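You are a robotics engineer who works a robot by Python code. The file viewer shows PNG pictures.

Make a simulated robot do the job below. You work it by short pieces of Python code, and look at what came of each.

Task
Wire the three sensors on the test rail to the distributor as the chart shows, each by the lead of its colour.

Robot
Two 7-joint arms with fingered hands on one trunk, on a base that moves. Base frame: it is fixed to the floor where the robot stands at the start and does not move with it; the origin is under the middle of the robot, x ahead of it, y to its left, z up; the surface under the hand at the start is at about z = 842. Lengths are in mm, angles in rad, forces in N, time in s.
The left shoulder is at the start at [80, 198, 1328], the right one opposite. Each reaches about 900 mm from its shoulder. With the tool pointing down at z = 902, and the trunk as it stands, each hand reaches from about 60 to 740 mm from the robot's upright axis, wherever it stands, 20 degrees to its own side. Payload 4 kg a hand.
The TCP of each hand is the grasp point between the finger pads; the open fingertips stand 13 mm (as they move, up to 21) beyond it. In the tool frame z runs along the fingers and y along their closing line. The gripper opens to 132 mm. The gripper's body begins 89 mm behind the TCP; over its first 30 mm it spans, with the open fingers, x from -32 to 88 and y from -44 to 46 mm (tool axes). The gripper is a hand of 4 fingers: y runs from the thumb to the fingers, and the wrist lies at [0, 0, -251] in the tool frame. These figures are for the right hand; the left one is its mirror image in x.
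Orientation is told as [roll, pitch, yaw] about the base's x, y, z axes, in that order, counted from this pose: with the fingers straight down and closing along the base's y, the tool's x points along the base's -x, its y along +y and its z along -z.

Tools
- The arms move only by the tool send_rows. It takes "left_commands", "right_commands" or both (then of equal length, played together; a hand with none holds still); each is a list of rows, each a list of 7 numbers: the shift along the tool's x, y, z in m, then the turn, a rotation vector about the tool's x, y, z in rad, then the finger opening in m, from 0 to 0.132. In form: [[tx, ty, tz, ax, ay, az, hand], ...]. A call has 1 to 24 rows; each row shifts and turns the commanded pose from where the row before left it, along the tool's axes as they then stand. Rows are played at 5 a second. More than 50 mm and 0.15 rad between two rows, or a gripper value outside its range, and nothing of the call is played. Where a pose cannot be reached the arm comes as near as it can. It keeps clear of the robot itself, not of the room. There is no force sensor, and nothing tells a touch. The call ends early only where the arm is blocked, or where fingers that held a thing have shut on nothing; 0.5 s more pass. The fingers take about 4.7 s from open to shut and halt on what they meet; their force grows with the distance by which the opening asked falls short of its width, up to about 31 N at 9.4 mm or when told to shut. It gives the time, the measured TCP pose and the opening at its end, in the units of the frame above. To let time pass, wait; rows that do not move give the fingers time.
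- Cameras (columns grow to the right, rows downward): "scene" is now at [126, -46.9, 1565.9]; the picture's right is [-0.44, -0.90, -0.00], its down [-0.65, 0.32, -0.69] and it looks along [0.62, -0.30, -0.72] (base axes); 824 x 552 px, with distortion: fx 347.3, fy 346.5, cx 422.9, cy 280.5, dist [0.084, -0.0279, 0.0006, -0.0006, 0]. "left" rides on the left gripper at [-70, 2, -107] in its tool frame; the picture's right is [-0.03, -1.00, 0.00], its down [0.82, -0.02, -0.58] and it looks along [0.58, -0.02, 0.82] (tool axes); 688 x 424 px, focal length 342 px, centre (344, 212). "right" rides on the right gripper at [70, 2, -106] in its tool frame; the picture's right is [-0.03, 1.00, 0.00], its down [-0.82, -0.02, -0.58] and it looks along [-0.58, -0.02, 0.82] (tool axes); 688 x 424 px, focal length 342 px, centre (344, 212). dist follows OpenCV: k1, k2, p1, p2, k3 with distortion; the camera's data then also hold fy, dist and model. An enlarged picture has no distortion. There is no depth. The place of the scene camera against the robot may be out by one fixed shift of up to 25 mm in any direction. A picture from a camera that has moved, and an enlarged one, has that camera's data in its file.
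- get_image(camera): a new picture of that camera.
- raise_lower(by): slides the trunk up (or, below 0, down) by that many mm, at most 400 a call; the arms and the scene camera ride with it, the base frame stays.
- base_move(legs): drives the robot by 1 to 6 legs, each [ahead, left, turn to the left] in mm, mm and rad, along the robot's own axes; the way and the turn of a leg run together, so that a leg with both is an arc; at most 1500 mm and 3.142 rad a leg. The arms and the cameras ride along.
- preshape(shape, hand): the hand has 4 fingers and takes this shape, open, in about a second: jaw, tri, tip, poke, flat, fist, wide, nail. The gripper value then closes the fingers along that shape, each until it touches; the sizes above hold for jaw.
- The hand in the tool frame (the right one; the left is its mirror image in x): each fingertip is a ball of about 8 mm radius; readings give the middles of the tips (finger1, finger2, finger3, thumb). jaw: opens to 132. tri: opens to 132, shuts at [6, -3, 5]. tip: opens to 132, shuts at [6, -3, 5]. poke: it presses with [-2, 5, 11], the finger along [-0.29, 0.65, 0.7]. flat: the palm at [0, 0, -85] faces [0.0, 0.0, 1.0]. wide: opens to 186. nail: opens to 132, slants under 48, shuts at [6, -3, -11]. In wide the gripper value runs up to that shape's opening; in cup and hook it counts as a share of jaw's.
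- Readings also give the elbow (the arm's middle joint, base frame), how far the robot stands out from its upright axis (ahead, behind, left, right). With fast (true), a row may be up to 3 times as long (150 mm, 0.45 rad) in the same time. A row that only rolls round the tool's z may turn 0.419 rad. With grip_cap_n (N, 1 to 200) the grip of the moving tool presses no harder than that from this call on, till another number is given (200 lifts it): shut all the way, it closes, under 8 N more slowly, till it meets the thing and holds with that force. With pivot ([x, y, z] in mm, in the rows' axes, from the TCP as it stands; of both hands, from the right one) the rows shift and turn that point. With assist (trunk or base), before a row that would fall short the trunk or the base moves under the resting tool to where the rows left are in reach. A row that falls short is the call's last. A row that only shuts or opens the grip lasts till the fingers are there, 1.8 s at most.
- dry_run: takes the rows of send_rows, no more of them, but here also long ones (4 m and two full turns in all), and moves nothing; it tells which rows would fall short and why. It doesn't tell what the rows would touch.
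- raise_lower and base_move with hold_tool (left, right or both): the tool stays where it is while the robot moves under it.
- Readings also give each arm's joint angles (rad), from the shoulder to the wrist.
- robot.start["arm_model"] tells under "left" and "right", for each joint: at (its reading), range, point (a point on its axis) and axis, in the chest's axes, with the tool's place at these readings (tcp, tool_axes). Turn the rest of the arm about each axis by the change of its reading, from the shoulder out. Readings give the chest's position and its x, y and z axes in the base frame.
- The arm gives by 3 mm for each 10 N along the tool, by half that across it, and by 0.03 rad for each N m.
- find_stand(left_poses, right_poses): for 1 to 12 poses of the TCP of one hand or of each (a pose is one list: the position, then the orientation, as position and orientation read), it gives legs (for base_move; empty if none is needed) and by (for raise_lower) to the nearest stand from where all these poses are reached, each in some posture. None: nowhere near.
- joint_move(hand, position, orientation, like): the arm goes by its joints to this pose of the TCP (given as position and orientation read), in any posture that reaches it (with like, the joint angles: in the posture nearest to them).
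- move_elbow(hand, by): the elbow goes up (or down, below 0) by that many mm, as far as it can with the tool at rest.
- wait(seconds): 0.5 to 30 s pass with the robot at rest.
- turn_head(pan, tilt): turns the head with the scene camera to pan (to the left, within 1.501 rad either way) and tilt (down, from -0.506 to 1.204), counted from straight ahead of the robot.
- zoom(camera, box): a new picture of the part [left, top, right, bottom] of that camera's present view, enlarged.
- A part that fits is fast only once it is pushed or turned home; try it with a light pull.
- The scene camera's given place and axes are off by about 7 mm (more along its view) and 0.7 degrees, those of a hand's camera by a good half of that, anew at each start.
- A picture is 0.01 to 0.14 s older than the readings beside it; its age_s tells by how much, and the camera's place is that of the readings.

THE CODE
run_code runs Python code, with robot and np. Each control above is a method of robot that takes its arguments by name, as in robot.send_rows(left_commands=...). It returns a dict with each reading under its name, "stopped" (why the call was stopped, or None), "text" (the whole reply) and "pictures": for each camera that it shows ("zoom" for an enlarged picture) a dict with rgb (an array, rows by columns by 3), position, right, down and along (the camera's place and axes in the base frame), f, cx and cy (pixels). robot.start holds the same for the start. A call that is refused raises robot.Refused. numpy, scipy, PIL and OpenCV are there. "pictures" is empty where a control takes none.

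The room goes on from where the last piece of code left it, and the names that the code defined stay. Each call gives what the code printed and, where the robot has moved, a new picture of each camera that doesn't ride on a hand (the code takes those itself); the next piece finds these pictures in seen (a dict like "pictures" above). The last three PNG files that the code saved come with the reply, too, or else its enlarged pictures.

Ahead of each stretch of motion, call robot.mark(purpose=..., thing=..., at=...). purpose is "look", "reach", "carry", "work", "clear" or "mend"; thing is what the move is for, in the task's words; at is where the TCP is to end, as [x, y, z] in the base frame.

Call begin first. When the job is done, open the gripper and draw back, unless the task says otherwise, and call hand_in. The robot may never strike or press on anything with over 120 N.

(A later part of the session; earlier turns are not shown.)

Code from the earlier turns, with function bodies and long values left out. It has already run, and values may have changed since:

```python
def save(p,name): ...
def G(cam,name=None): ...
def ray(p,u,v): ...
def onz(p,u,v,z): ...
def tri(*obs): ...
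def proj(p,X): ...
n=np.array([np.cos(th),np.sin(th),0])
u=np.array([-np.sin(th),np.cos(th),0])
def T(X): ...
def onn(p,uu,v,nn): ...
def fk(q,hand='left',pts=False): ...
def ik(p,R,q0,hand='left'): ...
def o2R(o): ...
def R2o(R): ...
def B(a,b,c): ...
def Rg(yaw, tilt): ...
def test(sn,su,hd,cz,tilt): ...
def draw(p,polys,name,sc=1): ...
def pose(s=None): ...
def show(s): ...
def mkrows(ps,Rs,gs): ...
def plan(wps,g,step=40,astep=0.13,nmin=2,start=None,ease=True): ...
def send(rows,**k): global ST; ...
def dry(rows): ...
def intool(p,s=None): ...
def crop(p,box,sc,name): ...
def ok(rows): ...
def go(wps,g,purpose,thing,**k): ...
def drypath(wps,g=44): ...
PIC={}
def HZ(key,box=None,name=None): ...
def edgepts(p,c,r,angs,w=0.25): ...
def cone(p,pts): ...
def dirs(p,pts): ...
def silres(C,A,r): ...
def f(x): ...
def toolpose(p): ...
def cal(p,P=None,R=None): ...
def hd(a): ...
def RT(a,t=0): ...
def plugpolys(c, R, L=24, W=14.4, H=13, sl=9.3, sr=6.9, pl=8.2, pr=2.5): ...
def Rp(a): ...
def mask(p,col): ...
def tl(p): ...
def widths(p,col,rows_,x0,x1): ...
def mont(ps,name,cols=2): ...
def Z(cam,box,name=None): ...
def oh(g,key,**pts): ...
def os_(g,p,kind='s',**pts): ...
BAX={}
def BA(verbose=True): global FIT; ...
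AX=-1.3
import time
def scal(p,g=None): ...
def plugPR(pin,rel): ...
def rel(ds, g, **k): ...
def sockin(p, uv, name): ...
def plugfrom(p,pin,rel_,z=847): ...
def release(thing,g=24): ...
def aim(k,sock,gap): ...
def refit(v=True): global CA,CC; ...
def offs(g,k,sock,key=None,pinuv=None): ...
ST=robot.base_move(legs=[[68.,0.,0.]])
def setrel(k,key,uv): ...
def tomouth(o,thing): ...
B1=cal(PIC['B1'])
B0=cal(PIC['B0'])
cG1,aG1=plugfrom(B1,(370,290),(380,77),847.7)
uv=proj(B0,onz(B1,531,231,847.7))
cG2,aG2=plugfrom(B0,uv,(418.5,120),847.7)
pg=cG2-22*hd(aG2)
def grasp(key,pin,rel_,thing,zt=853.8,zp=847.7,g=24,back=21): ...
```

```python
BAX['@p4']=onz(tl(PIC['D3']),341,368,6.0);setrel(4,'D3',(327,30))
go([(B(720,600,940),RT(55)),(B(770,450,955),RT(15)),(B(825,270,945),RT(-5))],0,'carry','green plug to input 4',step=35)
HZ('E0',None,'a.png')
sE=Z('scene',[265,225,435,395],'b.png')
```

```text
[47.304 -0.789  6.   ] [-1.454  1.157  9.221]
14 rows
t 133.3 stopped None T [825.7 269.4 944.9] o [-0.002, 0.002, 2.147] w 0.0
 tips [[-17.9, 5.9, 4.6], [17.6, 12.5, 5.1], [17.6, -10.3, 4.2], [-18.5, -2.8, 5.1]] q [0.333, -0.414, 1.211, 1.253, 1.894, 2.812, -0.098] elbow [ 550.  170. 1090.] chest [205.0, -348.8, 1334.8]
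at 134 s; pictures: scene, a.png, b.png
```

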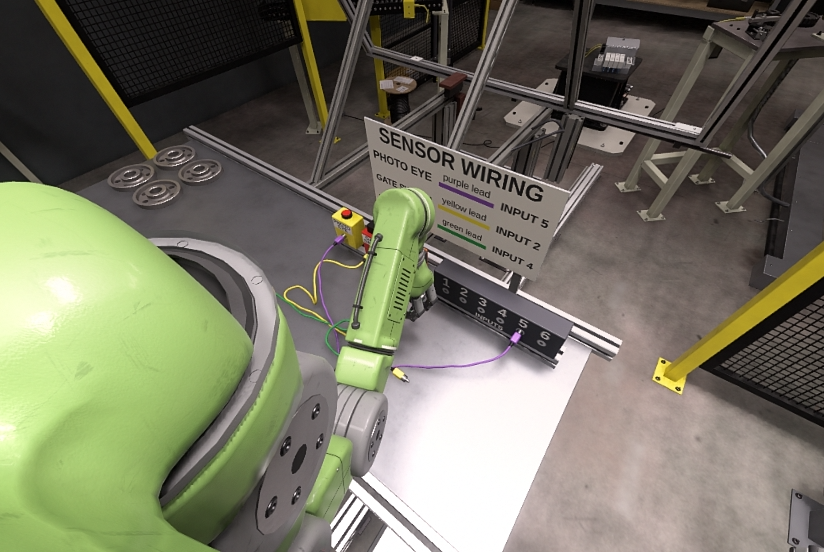

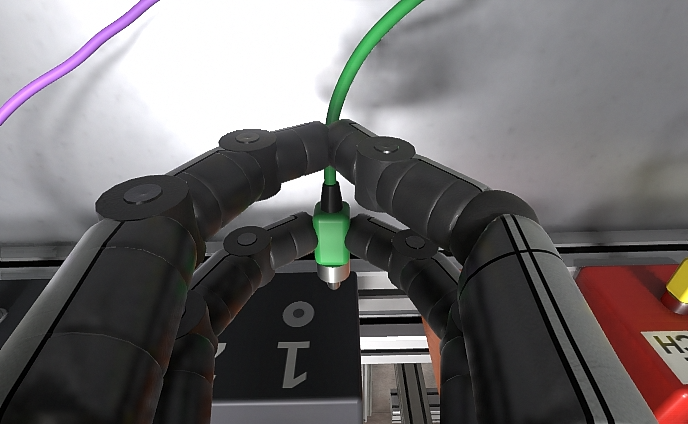

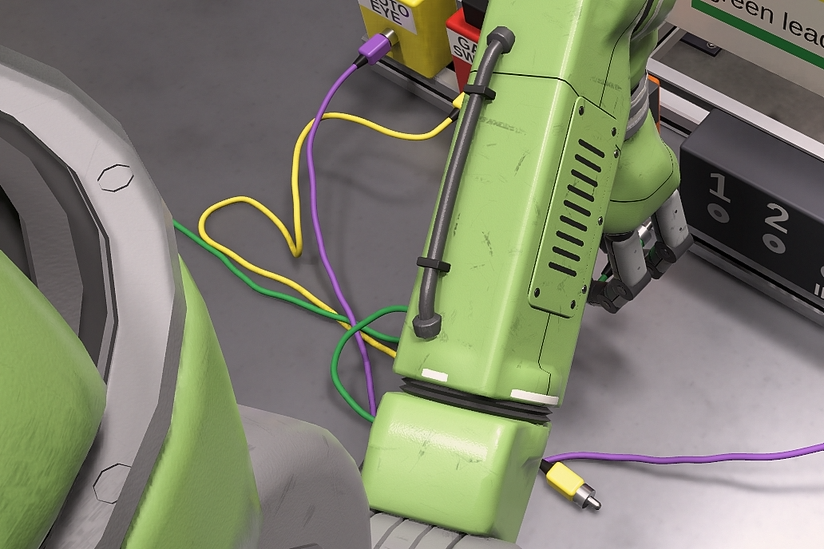

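```python
Rt=RT(AX-2.0,-1.5);pt=BAX['in4']-hd(AX)*20-Rt@BAX['@p4'];print(T(pt))
go([(B(842,150,935),RT(-3)),(pt,Rt)],0,'carry','green plug to input 4',step=30)
time.sleep(1)
HZ('F0',None,'a.png');HZ('F3',[285,175,385,300]);HZ('F4',[275,260,395,350]);mont([PIC['F3'],PIC['F4']],'b.png')
sF=Z('scene',[265,225,465,425],'c.png')
print(T(toolpose(PIC['F4'])[0]))
```

```text
[850.487 104.108 922.991]
7 rows
t 140.0 stopped None T [849.  104.2 923.6] o [-0.006, -0.02, 2.17] w 0.0
 tips [[-17.9, 5.9, 4.6], [17.6, 12.5, 5.1], [17.6, -10.3, 4.2], [-18.5, -2.8, 5.1]] q [-0.12, -0.291, 0.995, 1.332, 1.857, 2.847, 0.347] elbow [ 565.  137. 1071.] chest [204.6, -349.4, 1336.0]
[849.707 102.964 922.686]
at 143 s; pictures: scene, a.png, b.png, c.png
```

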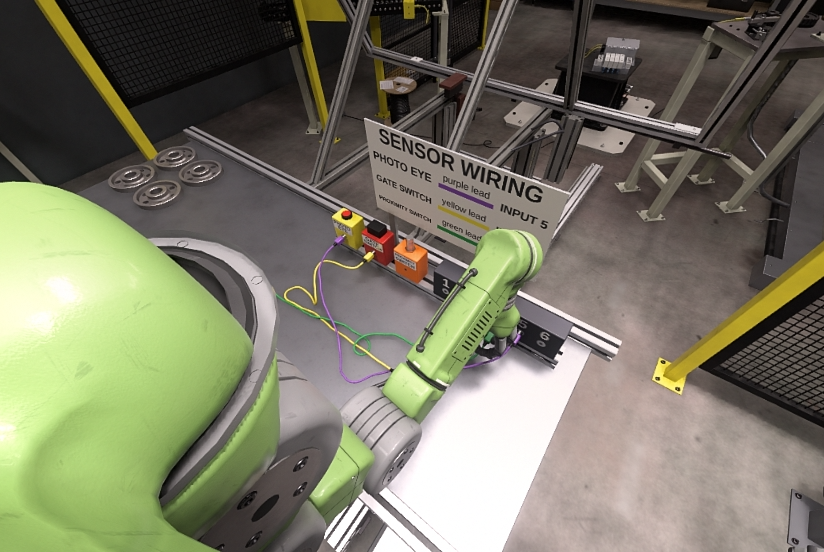

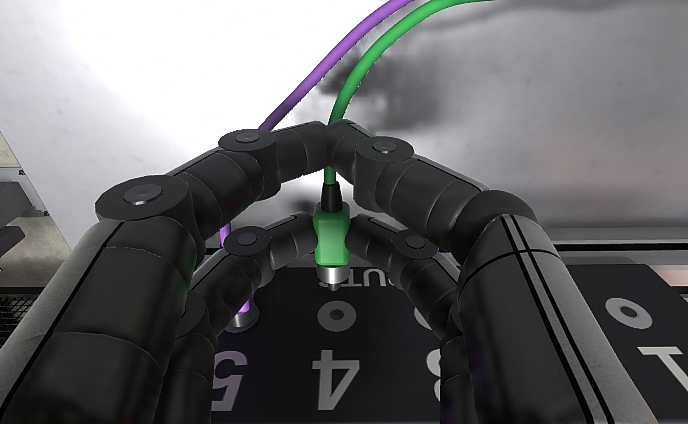

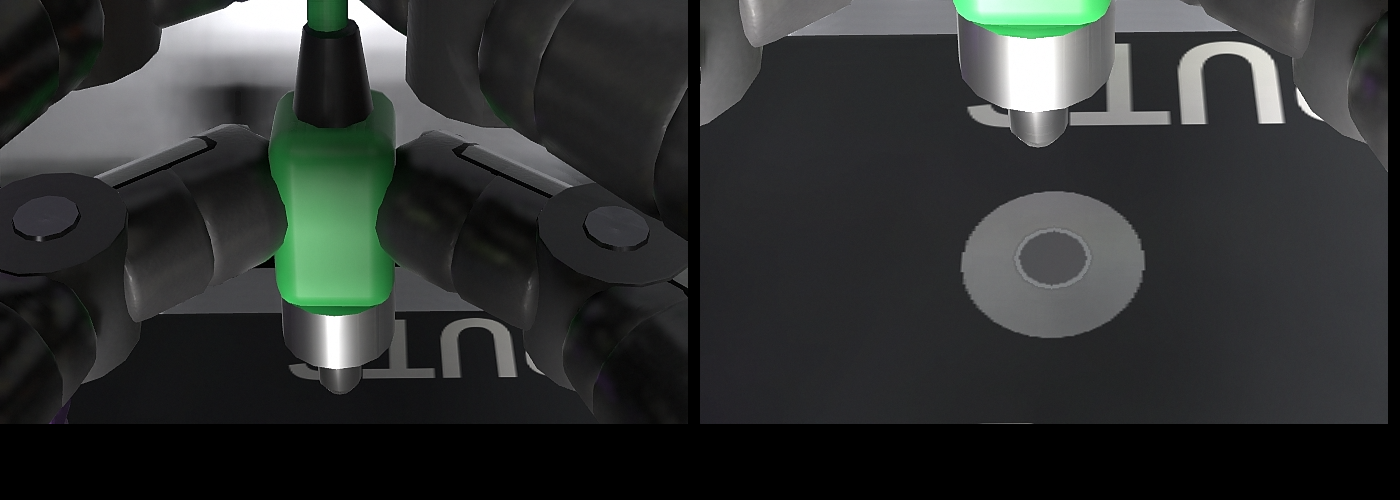

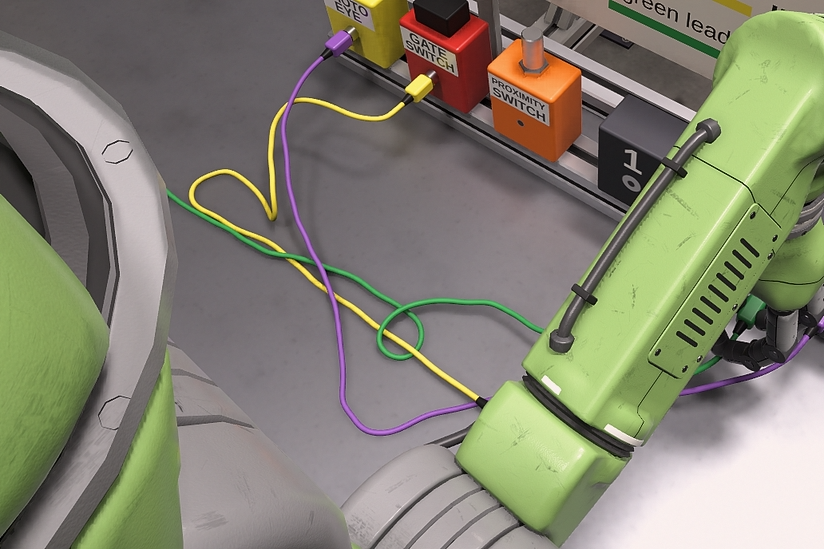

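```python
oh('F','F4',in4=(353.5,258));oh('F','F0',in1=(628,312.5));refit(False)
BAX['@p4']=onz(tl(PIC['F4']),339,120,5.5)
o=offs('F',4,'in4')
tomouth(o,'green plug into input 4')
```

```text
offset ahead,left,up [20.172  0.894 -0.535] pin [47.951 -0.724  5.5  ]
t 143.8 stopped None T [865.2 102.9 922.8] o [-0.001, -0.027, 2.171] w 0.0
 tips [[-17.9, 5.9, 4.6], [17.6, 12.5, 5.1], [17.6, -10.3, 4.2], [-18.5, -2.8, 5.1]] q [-0.115, -0.216, 0.956, 1.29, 1.871, 2.834, 0.353] elbow [ 582.  135. 1073.] chest [204.7, -349.8, 1336.0]
[865.86  103.472 923.124]
at 145 s; pictures: scene, b.png
```

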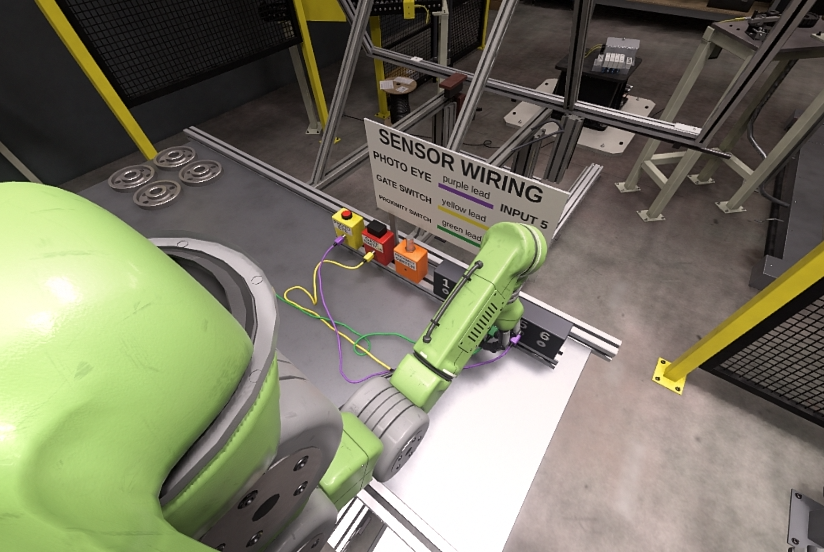

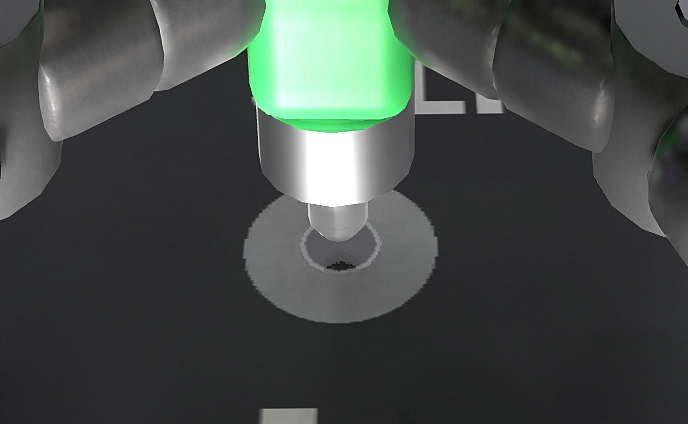

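```python
rel([(1.0,0.2,-1.0),(2,0,0),(3,0,0),(3.5,0,0),(3.5,0,0),(3,0,0),(2.5,0,0)],0)
HZ('v1',[275,240,395,330],'a.png');print(T(toolpose(PIC['v1'])[0]))
rel([(1.3,0,0),(1.2,0,0)],0)
HZ('v2',[275,240,395,330],'b.png');print(T(toolpose(PIC['v2'])[0]));HZ('v0',None,'c.png')
```

```text
t 146.9 stopped None T [878.3 102.9 922.1] o [-0.002, -0.028, 2.171] w 0.0
 tips [[-17.9, 5.9, 4.6], [18.0, 11.4, 4.4], [17.6, -10.3, 4.2], [-18.5, -2.8, 5.1]] q [-0.112, -0.155, 0.932, 1.222, 1.953, 2.745, 0.433] elbow [ 596.  135. 1078.] chest [203.1, -346.2, 1339.2]
[878.876 101.964 922.426]
t 147.7 stopped None T [878.7 102.7 922.1] o [-0.002, -0.03, 2.173] w 0.0
 tips [[-17.9, 5.9, 4.6], [18.0, 11.4, 4.4], [17.6, -10.3, 4.2], [-18.5, -2.8, 5.1]] q [-0.112, -0.154, 0.937, 1.199, 1.991, 2.702, 0.473] elbow [ 598.  133. 1082.] chest [202.5, -345.2, 1342.5]
[879.692 103.453 922.571]
at 148 s; pictures: scene, a.png, b.png, c.png
```

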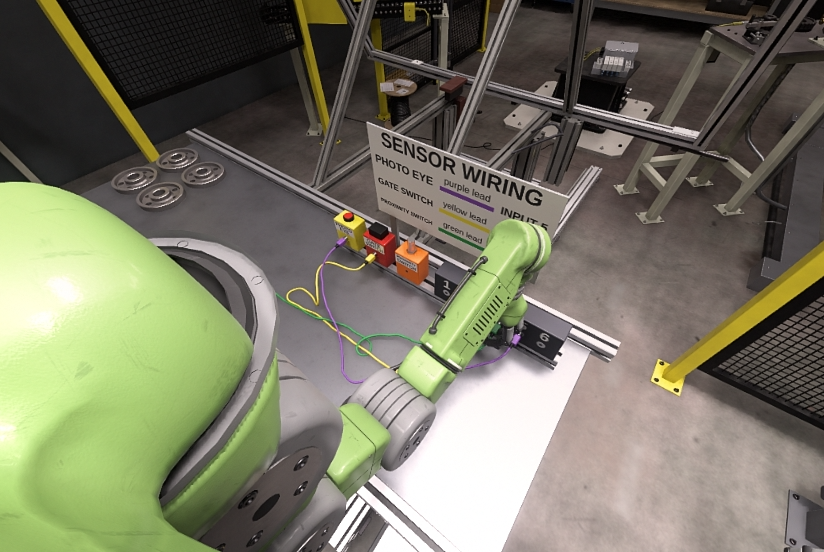

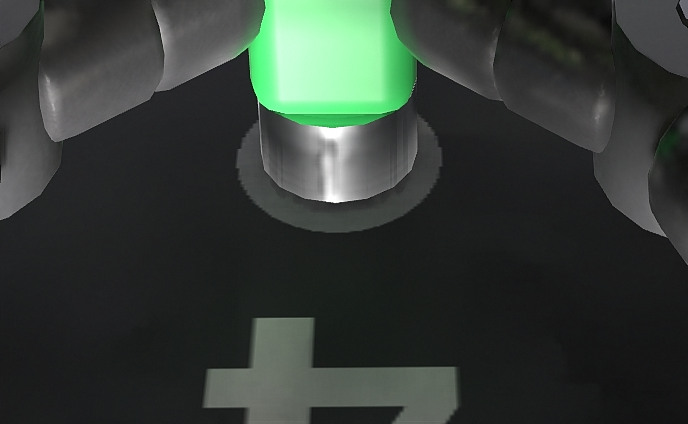

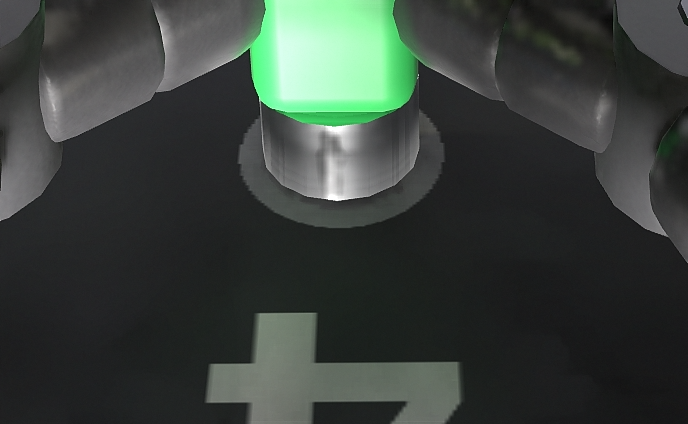

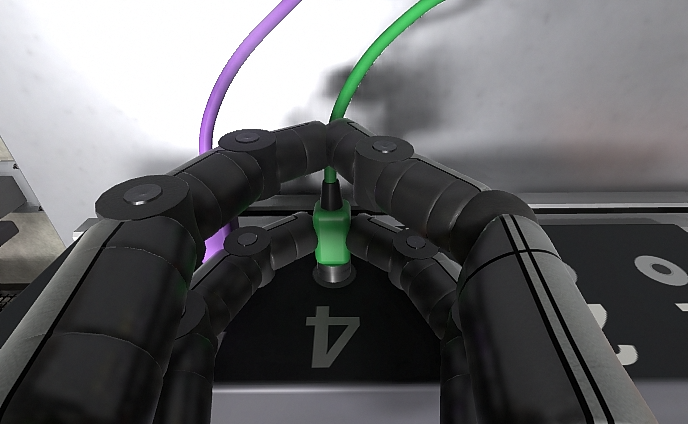

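```python
robot.mark(purpose='work',thing='light pull on the green plug in input 4',at=[float(v) for v in B(877,103,922)])
rel([(-4.6,0,0),(-4.7,0,0)],0)
HZ('v2',[275,240,395,330],'b.png');print(T(toolpose(PIC['v2'])[0]))
p0,R0_=pose()
print(drypath([(p0+[0,0,20]-5*n,R0_),(p0+[0,0,32]-14*n,R0_),(B(825,270,955),RT(5)),(B(770,480,955),RT(45)),(B(734,683,900),RT(81)),(B(734,683,854),RT(81))],21))
```

```text
t 148.7 stopped None T [877.7 103.  922.3] o [-0.003, -0.024, 2.169] w 0.0
 tips [[-17.9, 5.9, 4.6], [18.0, 11.4, 4.4], [17.6, -10.3, 4.2], [-18.5, -2.8, 5.1]] q [-0.112, -0.183, 0.955, 1.222, 1.984, 2.707, 0.466] elbow [ 592.  136. 1078.] chest [206.0, -350.3, 1342.0]
[877.062 102.927 923.331]
every row is in reach
at 149 s; pictures: scene, b.png
```

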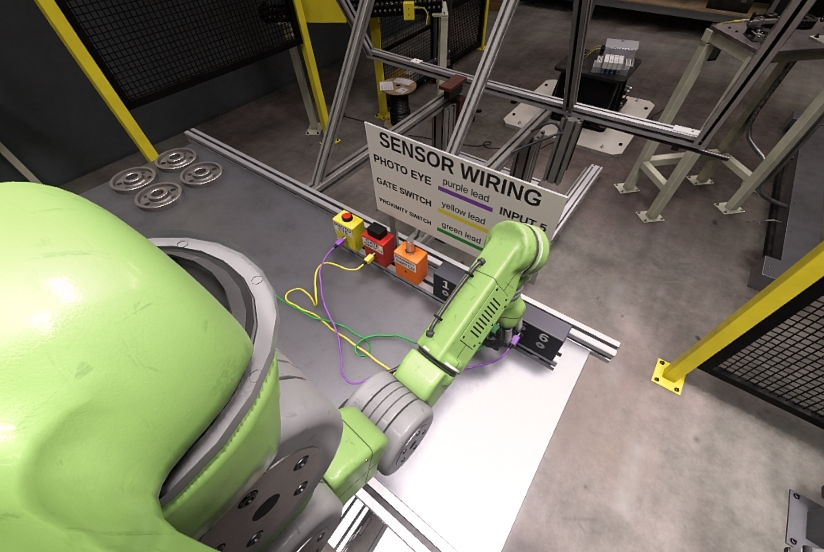

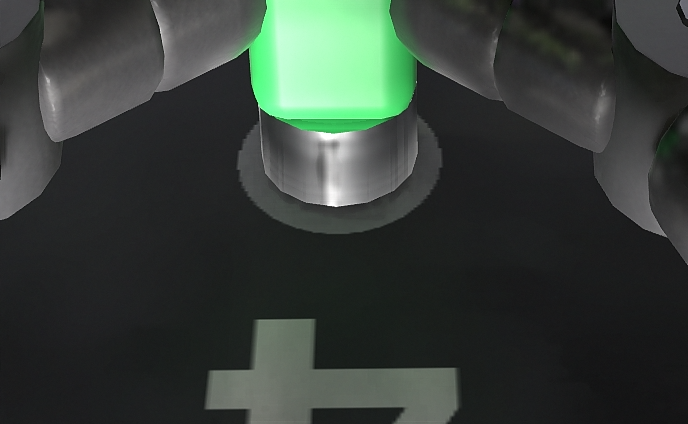

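```python
release('green plug in input 4',21)
HZ('G0',None,'c.png')
pg=cG1-21*hd(aG1);pg[2]=892
go([(B(835,270,955),RT(8)),(B(775,480,960),RT(45)),(B(745,630,940),RT(72)),(pg,RT(aG1))],25,'reach','second green plug',step=42)
time.sleep(1.0)
HZ('H0',None,'a.png');HZ('H1',[240,120,420,280],'b.png');print(T(pg),T(toolpose(PIC['H1'])[0]))
```

```text
t 151.1 stopped None T [863.2 104.2 954.8] o [-0.001, -0.022, 2.169] w 21.8
 tips [[-17.7, 17.7, 4.7], [18.2, 18.2, 5.1], [17.9, -19.5, 5.3], [-19.2, -19.6, 4.6]] q [-0.115, -0.305, 1.185, 1.152, 1.868, 2.838, 0.351] elbow [ 582.  138. 1103.] chest [206.0, -350.2, 1342.0]
15 rows
t 155.2 stopped None T [733.1 682.5 889.8] o [-0.003, 0.0, -2.646] w 25.0
 tips [[-18.1, 18.8, 6.0], [18.6, 20.6, 4.5], [17.6, -21.0, 6.0], [-18.7, -19.0, 4.5]] q [1.124, 0.871, 0.059, 0.693, 2.485, 1.984, 1.197] elbow [ 603.  406. 1161.] chest [205.6, -347.6, 1341.9]
[733.934 682.995 892.   ] [734.498 682.766 889.898]
at 155 s; pictures: scene, c.png, a.png, b.png
```

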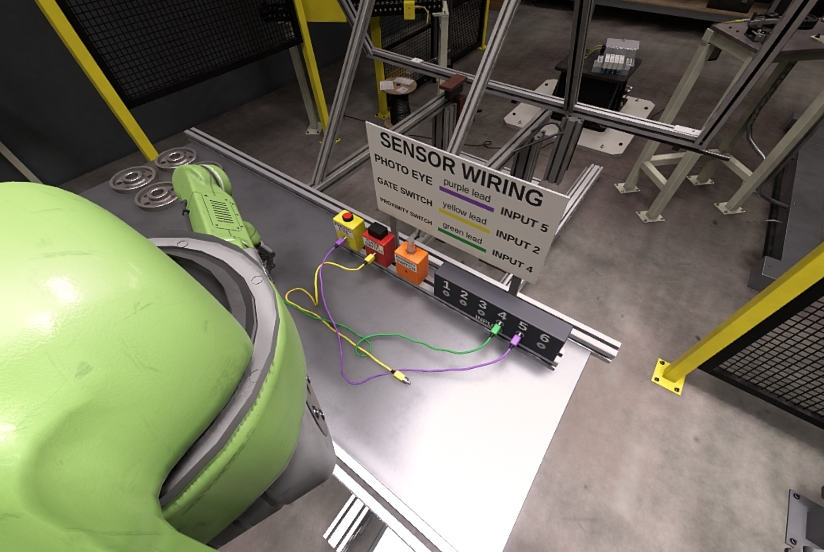

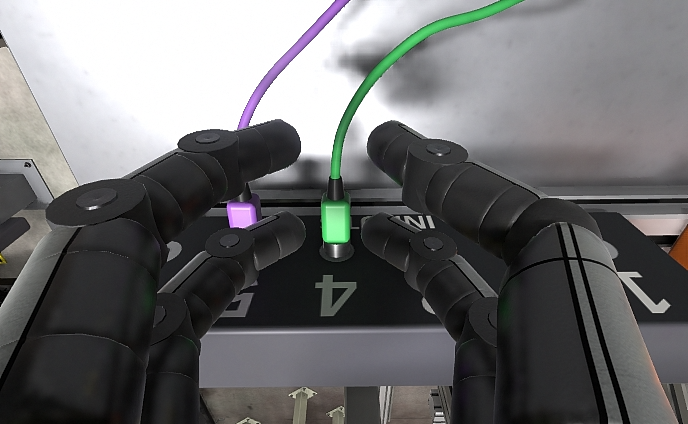

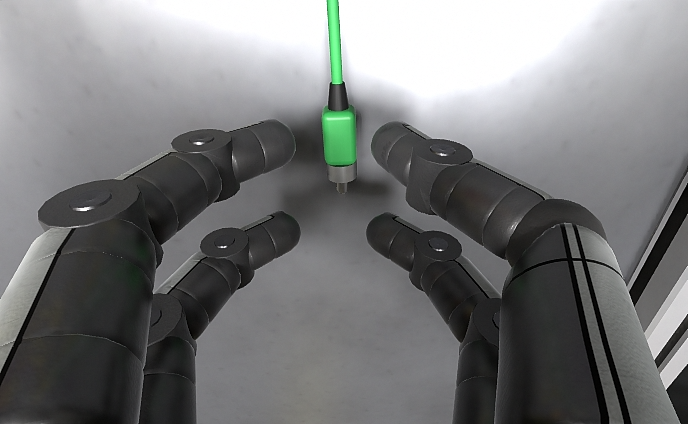

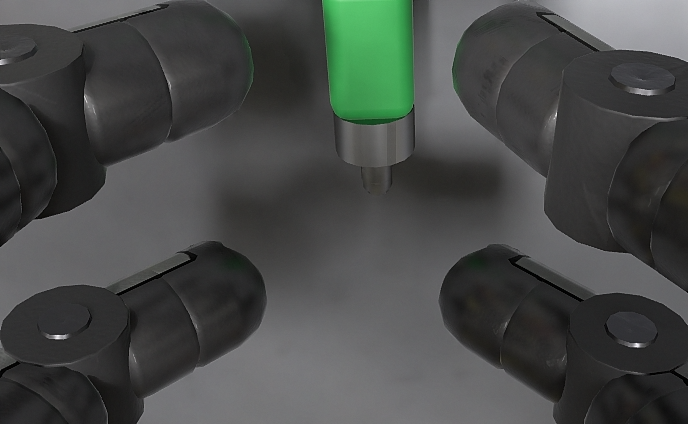

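```python
HZ('H1',[260,65,420,210],'b.png');sH=Z('scene',[265,225,465,405],'a.png')
```

```text
at 155 s; pictures: b.png, a.png
```

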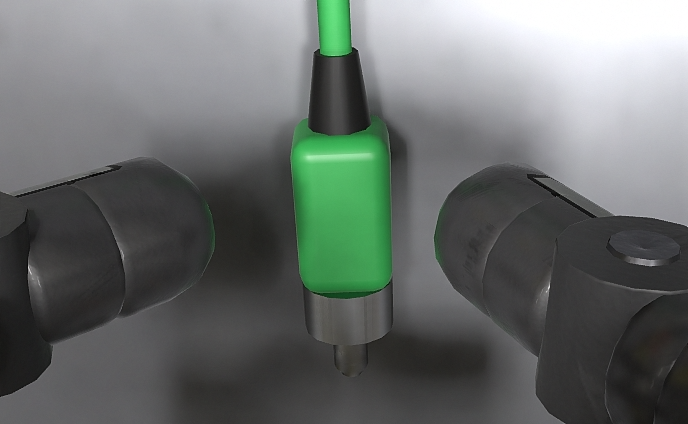

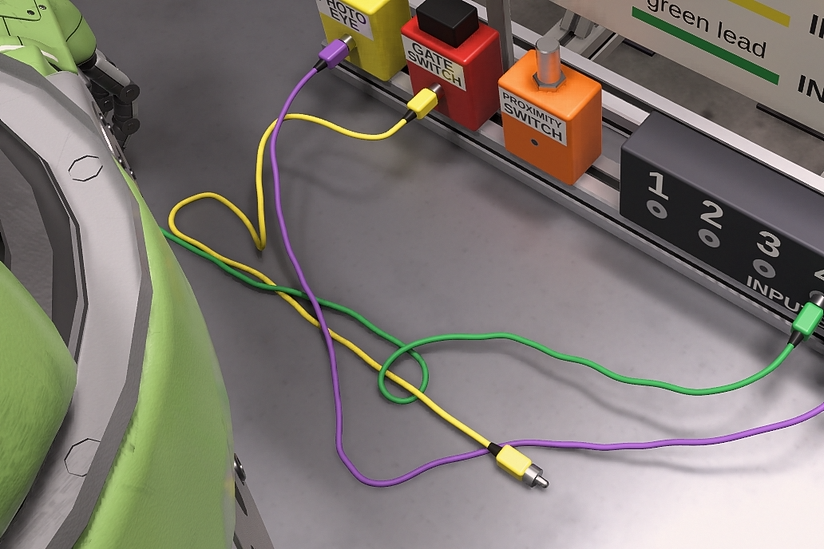

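```python
def grasp(key,pin,rel_,thing,zt=853.8,zp=847.7,g=24,back=21,lift=True):
    P,R=toolpose(PIC[key]);P2_,_=pose();P=P.copy();P[2]=(P[2]+P2_[2])/2
    c,a=plugfrom(cal(PIC[key],P,R),pin,rel_,zp)
    pg=c-back*hd(a);pg[2]=zt;assert np.linalg.norm((pg-P)[:2])<40
    rows=plan([(pg+[0,0,16],RT(a)),(pg,RT(a))],g,step=12,start=(P,R))
    rows+=[[0,0,0,0,0,0,g/1000],[0,0,0,0,0,0,0.0],[0,0,0,0,0,0,0.0]]
    assert ok(rows)
    robot.mark(purpose='reach',thing=thing,at=[float(v) for v in pg]);send(rows);print('aim',T(pg))
    t=np.array(ST['left_fingertips']);assert t[1,1]-t[2,1]>18,'no plug'
    p0,R0_=pose()
    if lift: go([(p0+[0,0,30],R0_)],0,'carry',thing,step=14)
grasp('H1',(351,360),(336,54),'second green plug',g=25)
HZ('I3',[285,175,385,300],'a.png');HZ('I0',None,'b.png')
```

```text
plug [731.278 676.828 847.7  ] 84.27789758508344 48.621019325503646
t 158.5 stopped None T [728.5 656.4 856.9] o [0.004, -0.005, -2.585] w 0.5
 tips [[-18.4, 4.3, 3.5], [18.3, 11.0, 4.4], [18.4, -12.0, 3.7], [-18.2, -5.1, 5.1]] q [1.112, 0.74, 0.073, 0.831, 2.471, 2.021, 1.251] elbow [ 595.  379. 1124.] chest [205.8, -346.8, 1335.8]
aim [729.184 655.932 853.8  ]
3 rows
t 159.9 stopped None T [729.4 655.6 885.3] o [0.004, -0.004, -2.585] w 0.3
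 tips [[-18.4, 4.3, 3.5], [18.3, 11.0, 4.4], [18.4, -12.0, 3.7], [-19.2, -5.8, 7.0]] q [1.114, 0.709, 0.14, 0.906, 2.377, 2.189, 1.155] elbow [ 592.  379. 1119.] chest [206.1, -347.4, 1328.1]
at 161 s; pictures: scene, a.png, b.png
```

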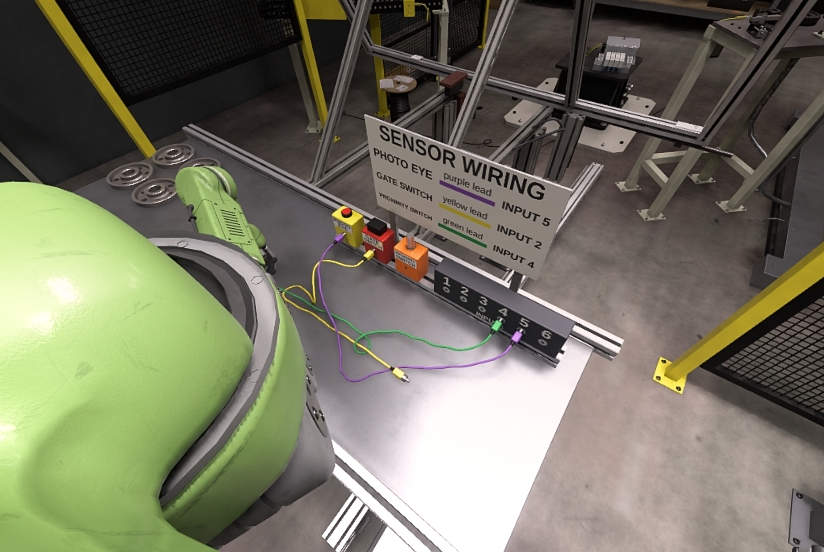

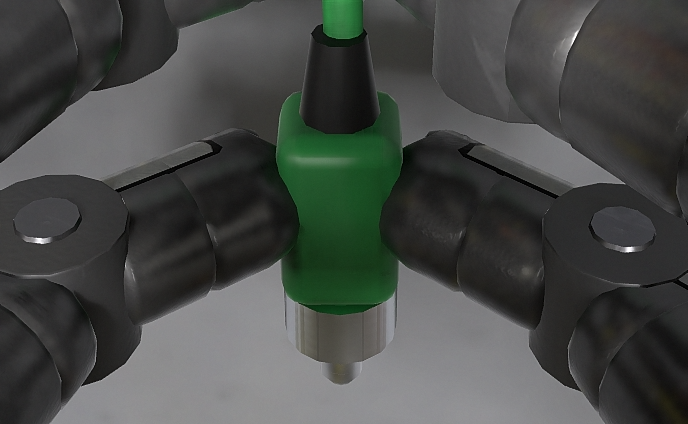

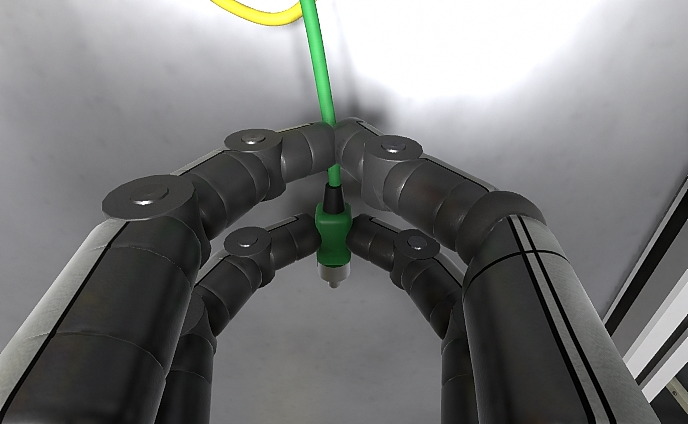

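```python
BAX['@p5']=onz(tl(PIC['I3']),342,365,6.8);setrel(5,'I3',(341,36))
Rt=RT(AX-0.5,0);pt=BAX['prox']-hd(AX)*21-Rt@BAX['@p5'];print(T(pt))
go([(B(735,590,940),RT(58)),(B(770,460,955),RT(18)),(B(820,372,938),RT(0)),(pt,Rt)],0,'carry','green plug to the proximity switch',step=32)
time.sleep(1)
HZ('J0',None,'a.png');HZ('J3',[285,175,385,300]);HZ('J4',[275,260,395,350]);mont([PIC['J3'],PIC['J4']],'b.png')
sJ=Z('scene',[265,225,535,405],'c.png')
print(T(toolpose(PIC['J4'])[0]))
```

```text
[47.569 -0.921  6.8  ] [-1.309 -0.383  8.271]
[855.759 355.573 922.391]
14 rows
t 168.0 stopped None T [856.3 353.9 920.8] o [-0.005, 0.0, 2.201] w 0.2
 tips [[-17.8, 4.6, 4.0], [18.3, 11.0, 4.4], [18.4, -12.0, 3.7], [-18.2, -5.2, 5.8]] q [0.497, -0.058, 0.887, 1.187, 1.991, 2.697, -0.105] elbow [ 601.  214. 1074.] chest [205.0, -348.1, 1328.7]
[857.272 354.65  919.922]
at 171 s; pictures: scene, a.png, b.png, c.png
```

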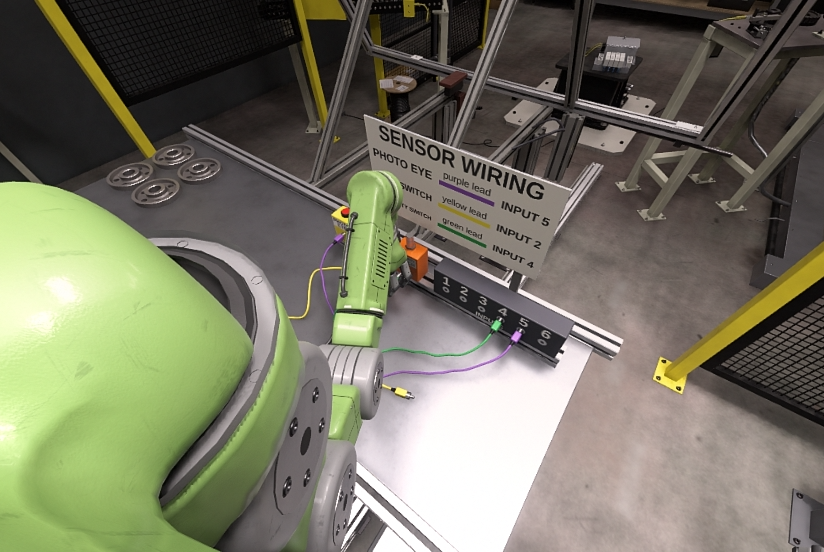

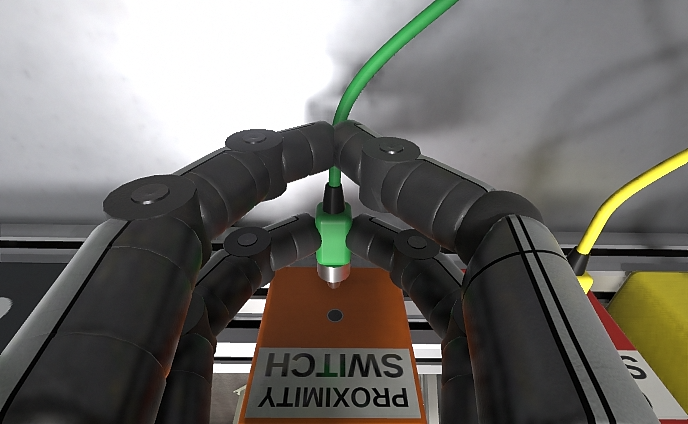

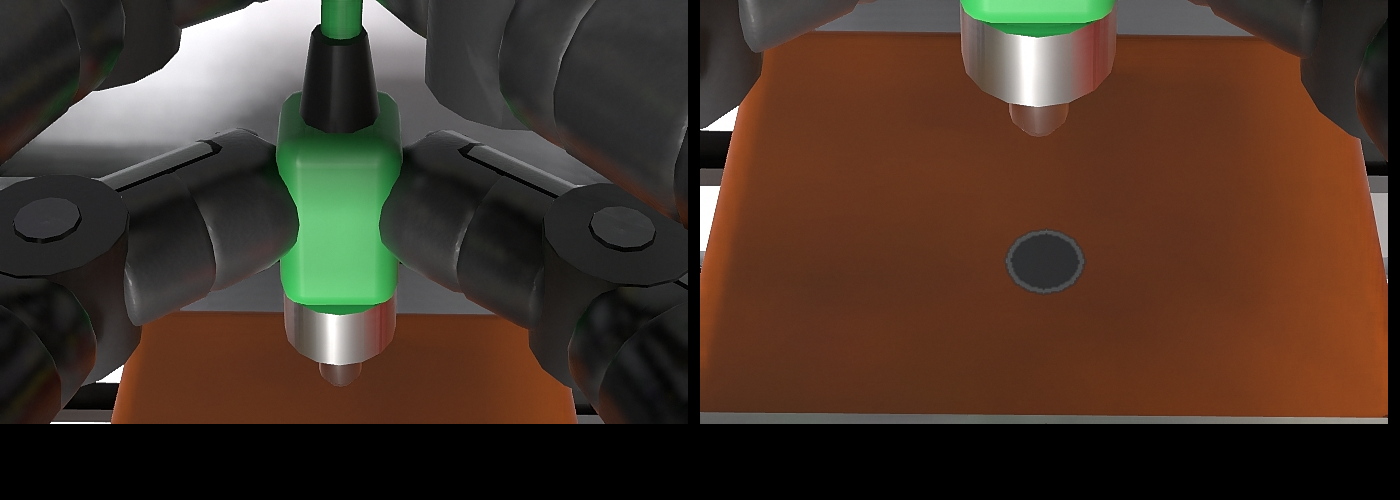

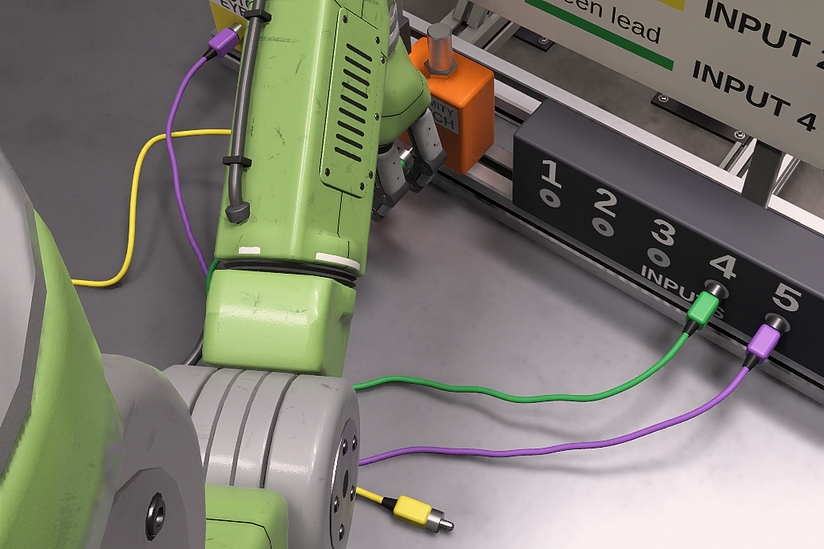

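```python
oh('J','J4',prox=(345,261.5));refit(False)
BAX['@p5']=onz(tl(PIC['J4']),338.5,109,6.8)
o=offs('J',5,'prox')
tomouth(o,'green plug into the proximity switch')
```

```text
offset ahead,left,up [19.112  0.753  2.465] pin [47.874 -0.648  6.8  ]
t 171.9 stopped None T [870.6 355.5 922.4] o [-0.005, 0.0, 2.201] w 0.4
 tips [[-17.8, 4.6, 4.0], [18.3, 11.0, 4.4], [18.4, -12.0, 3.7], [-18.3, -5.5, 4.4]] q [0.485, -0.014, 0.876, 1.131, 2.04, 2.639, -0.042] elbow [ 609.  216. 1084.] chest [204.8, -348.8, 1332.6]
[870.336 356.329 921.234]
at 173 s; pictures: scene, b.png
```

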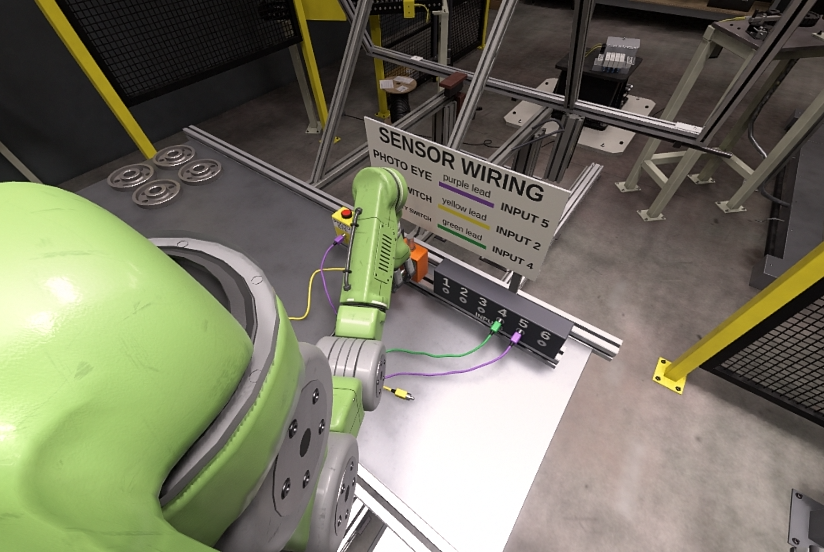

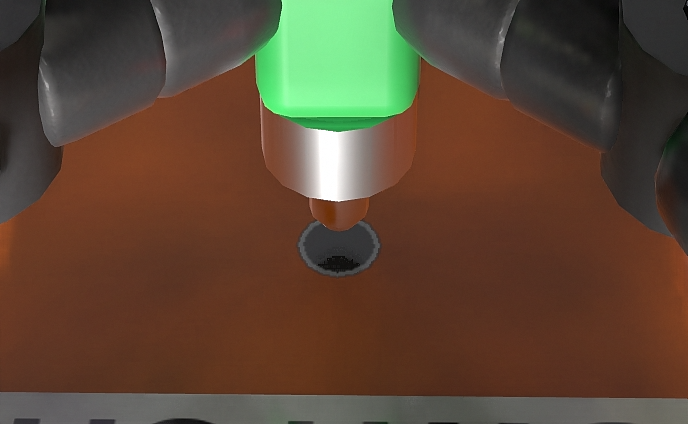

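```python
rel([(1.5,0,0.5),(2.5,0,0),(3,0,0),(3.5,0,0),(3.5,0,0),(3,0,0),(2,0,0)],0)
HZ('v1',[275,240,395,330],'a.png');print(T(toolpose(PIC['v1'])[0]))
rel([(1.3,0,0),(1.2,0,0)],0)
HZ('v2',[275,240,395,330],'b.png');print(T(toolpose(PIC['v2'])[0]))
```

```text
t 177.9 stopped None T [884.2 355.3 923. ] o [-0.004, -0.006, 2.207] w 0.4
 tips [[-17.8, 4.6, 4.0], [18.3, 11.0, 4.4], [18.4, -12.0, 3.7], [-18.3, -5.5, 4.4]] q [0.466, 0.061, 0.822, 1.094, 2.058, 2.616, -0.003] elbow [ 623.  222. 1084.] chest [203.2, -346.6, 1332.2]
[884.854 355.49  922.344]
t 178.8 stopped None T [884.4 355.2 923.4] o [-0.006, -0.004, 2.207] w 0.4
 tips [[-17.8, 4.6, 4.0], [18.3, 11.0, 4.4], [18.4, -12.0, 3.7], [-18.3, -5.5, 4.4]] q [0.464, 0.072, 0.813, 1.091, 2.061, 2.609, 0.005] elbow [ 627.  222. 1088.] chest [201.7, -344.2, 1332.1]
[885.209 355.49  922.33 ]
at 179 s; pictures: scene, a.png, b.png
```

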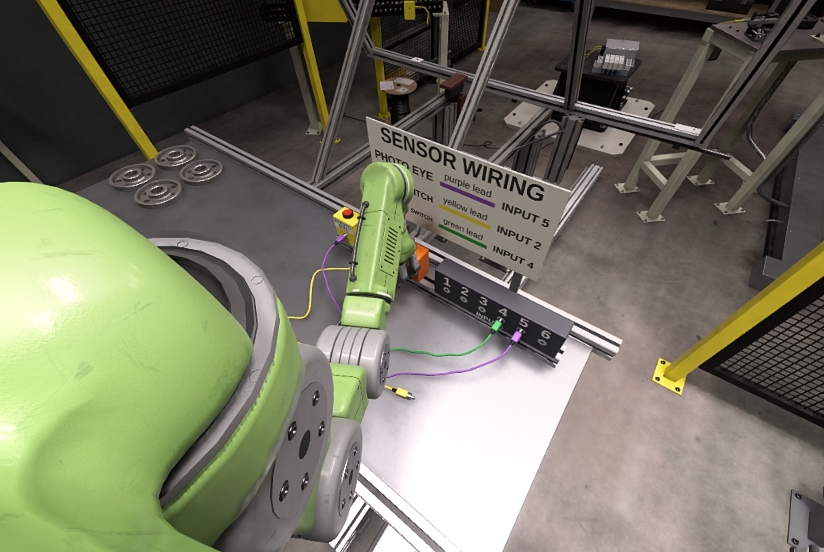

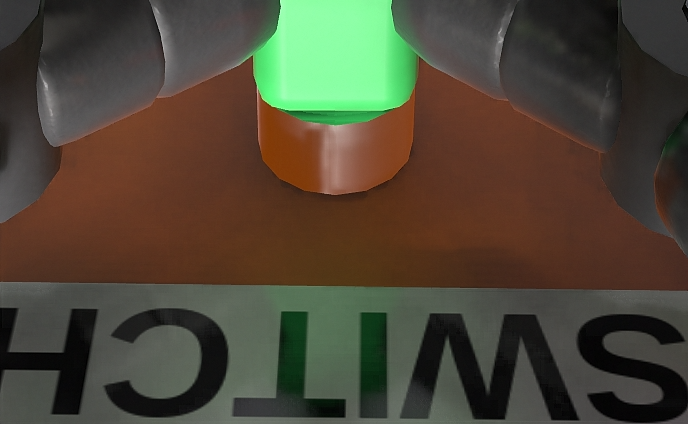

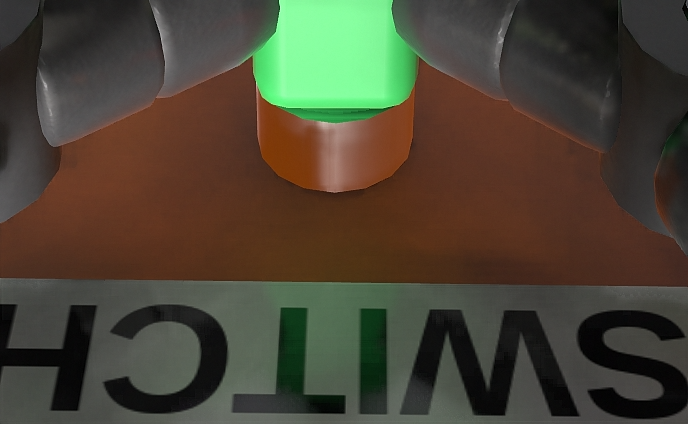

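```python
robot.mark(purpose='work',thing='light pull on the green plug in the proximity switch',at=[float(v) for v in B(883,355,923)])
rel([(-4.5,0,0),(-4.6,0,0)],0)
HZ('v2',[275,240,395,330],'b.png');print(T(toolpose(PIC['v2'])[0]))
sK=Z('scene',[365,360,445,415],'a.png')
```

```text
t 179.5 stopped None T [884.  354.4 922.1] o [-0.005, -0.002, 2.205] w 0.4
 tips [[-17.8, 4.6, 4.0], [18.3, 11.0, 4.4], [18.4, -12.0, 3.7], [-18.3, -5.5, 4.4]] q [0.471, 0.042, 0.836, 1.108, 2.054, 2.621, -0.012] elbow [ 622.  220. 1084.] chest [206.0, -348.9, 1333.0]
[884.817 355.334 922.504]
at 179 s; pictures: scene, b.png, a.png
```

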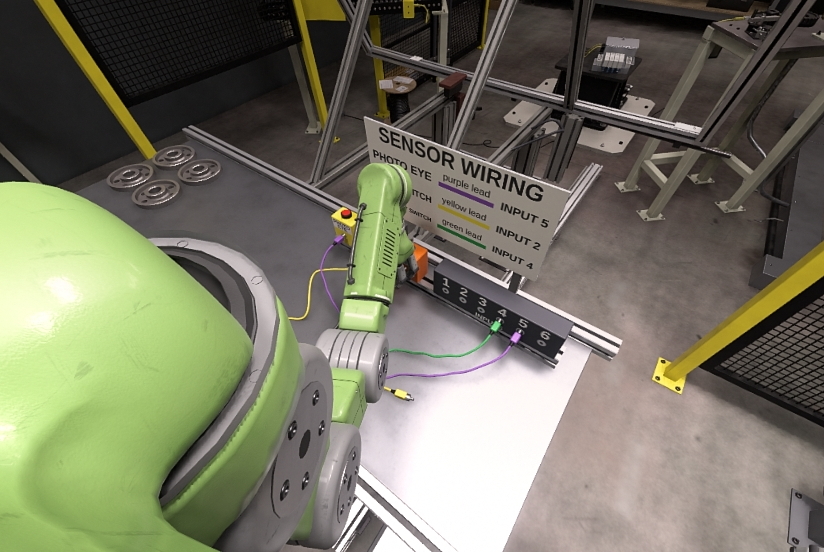

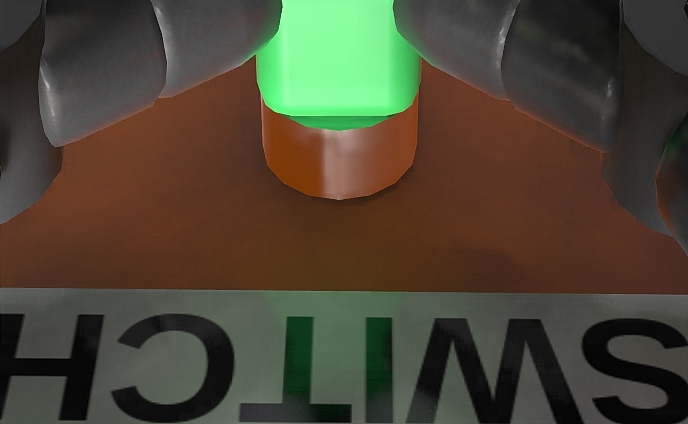

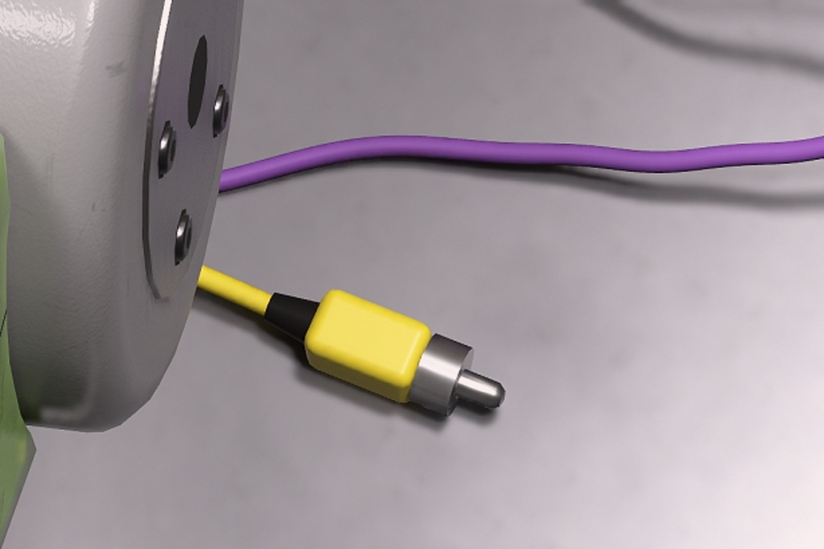

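```python
release('green plug in the proximity switch')
HZ('K0',None,'c.png')
cY,aY=plugfrom(scal(sK),(494,396),(271,307),847.7)
pg=cY-21*hd(aY);pg[2]=892
t=T(pg);sh_=T(ST['chest position'])+[77,199,0]
back=sh_[0]-(t[0]-np.sqrt(345**2-(t[1]-sh_[1])**2));print('back',back);assert 50<back<160
robot.mark(purpose='reach',thing='second yellow plug',at=[float(v) for v in pose()[0]-back*n])
ST=robot.base_move(legs=[[-float(back),0.,0.]]);show(ST)
go([(pg+[0,0,45]+25*u+10*n,RT(aY+15)),(pg,RT(aY))],24,'reach','second yellow plug',step=35)
time.sleep(2.0)
HZ('L0',None,'a.png');HZ('L1',[240,120,420,280],'b.png');print(T(pg),T(toolpose(PIC['L1'])[0]))
```

```text
t 182.4 stopped None T [866.8 356.8 954.2] o [-0.005, 0.0, 2.205] w 23.5
 tips [[-18.5, 19.5, 5.0], [18.6, 20.7, 4.9], [17.4, -19.8, 5.4], [-17.9, -20.5, 5.3]] q [0.49, -0.052, 1.04, 1.047, 1.937, 2.758, -0.15] elbow [ 610.  220. 1105.] chest [205.6, -348.7, 1333.0]
plug [690.731 199.605 847.7  ] -77.85230791532196 49.23272807170723
back 129.7852889803625
t 184.6 stopped None T [739.5 355.2 956.1] o [-0.005, -0.002, 2.205] w 23.5
 tips [[-18.5, 19.5, 5.0], [18.6, 20.7, 4.9], [17.4, -19.8, 5.4], [-17.9, -20.5, 5.3]] q [0.489, -0.052, 1.042, 1.042, 1.934, 2.759, -0.152] elbow [ 488.  218. 1102.] chest [125.7, -245.2, 1332.5]
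11 rows
t 187.6 stopped None T [686.5 221.4 891.1] o [0.004, 0.001, 0.868] w 23.5
 tips [[-18.5, 19.5, 5.0], [18.6, 20.7, 4.9], [17.4, -19.8, 5.4], [-17.9, -20.5, 5.3]] q [0.216, -0.552, 1.201, 1.251, 2.199, 2.449, -0.955] elbow [ 395.  156. 1077.] chest [126.1, -247.9, 1331.8]
[686.312 220.135 892.   ] [687.919 220.591 891.394]
at 189 s; pictures: scene, c.png, a.png, b.png
```

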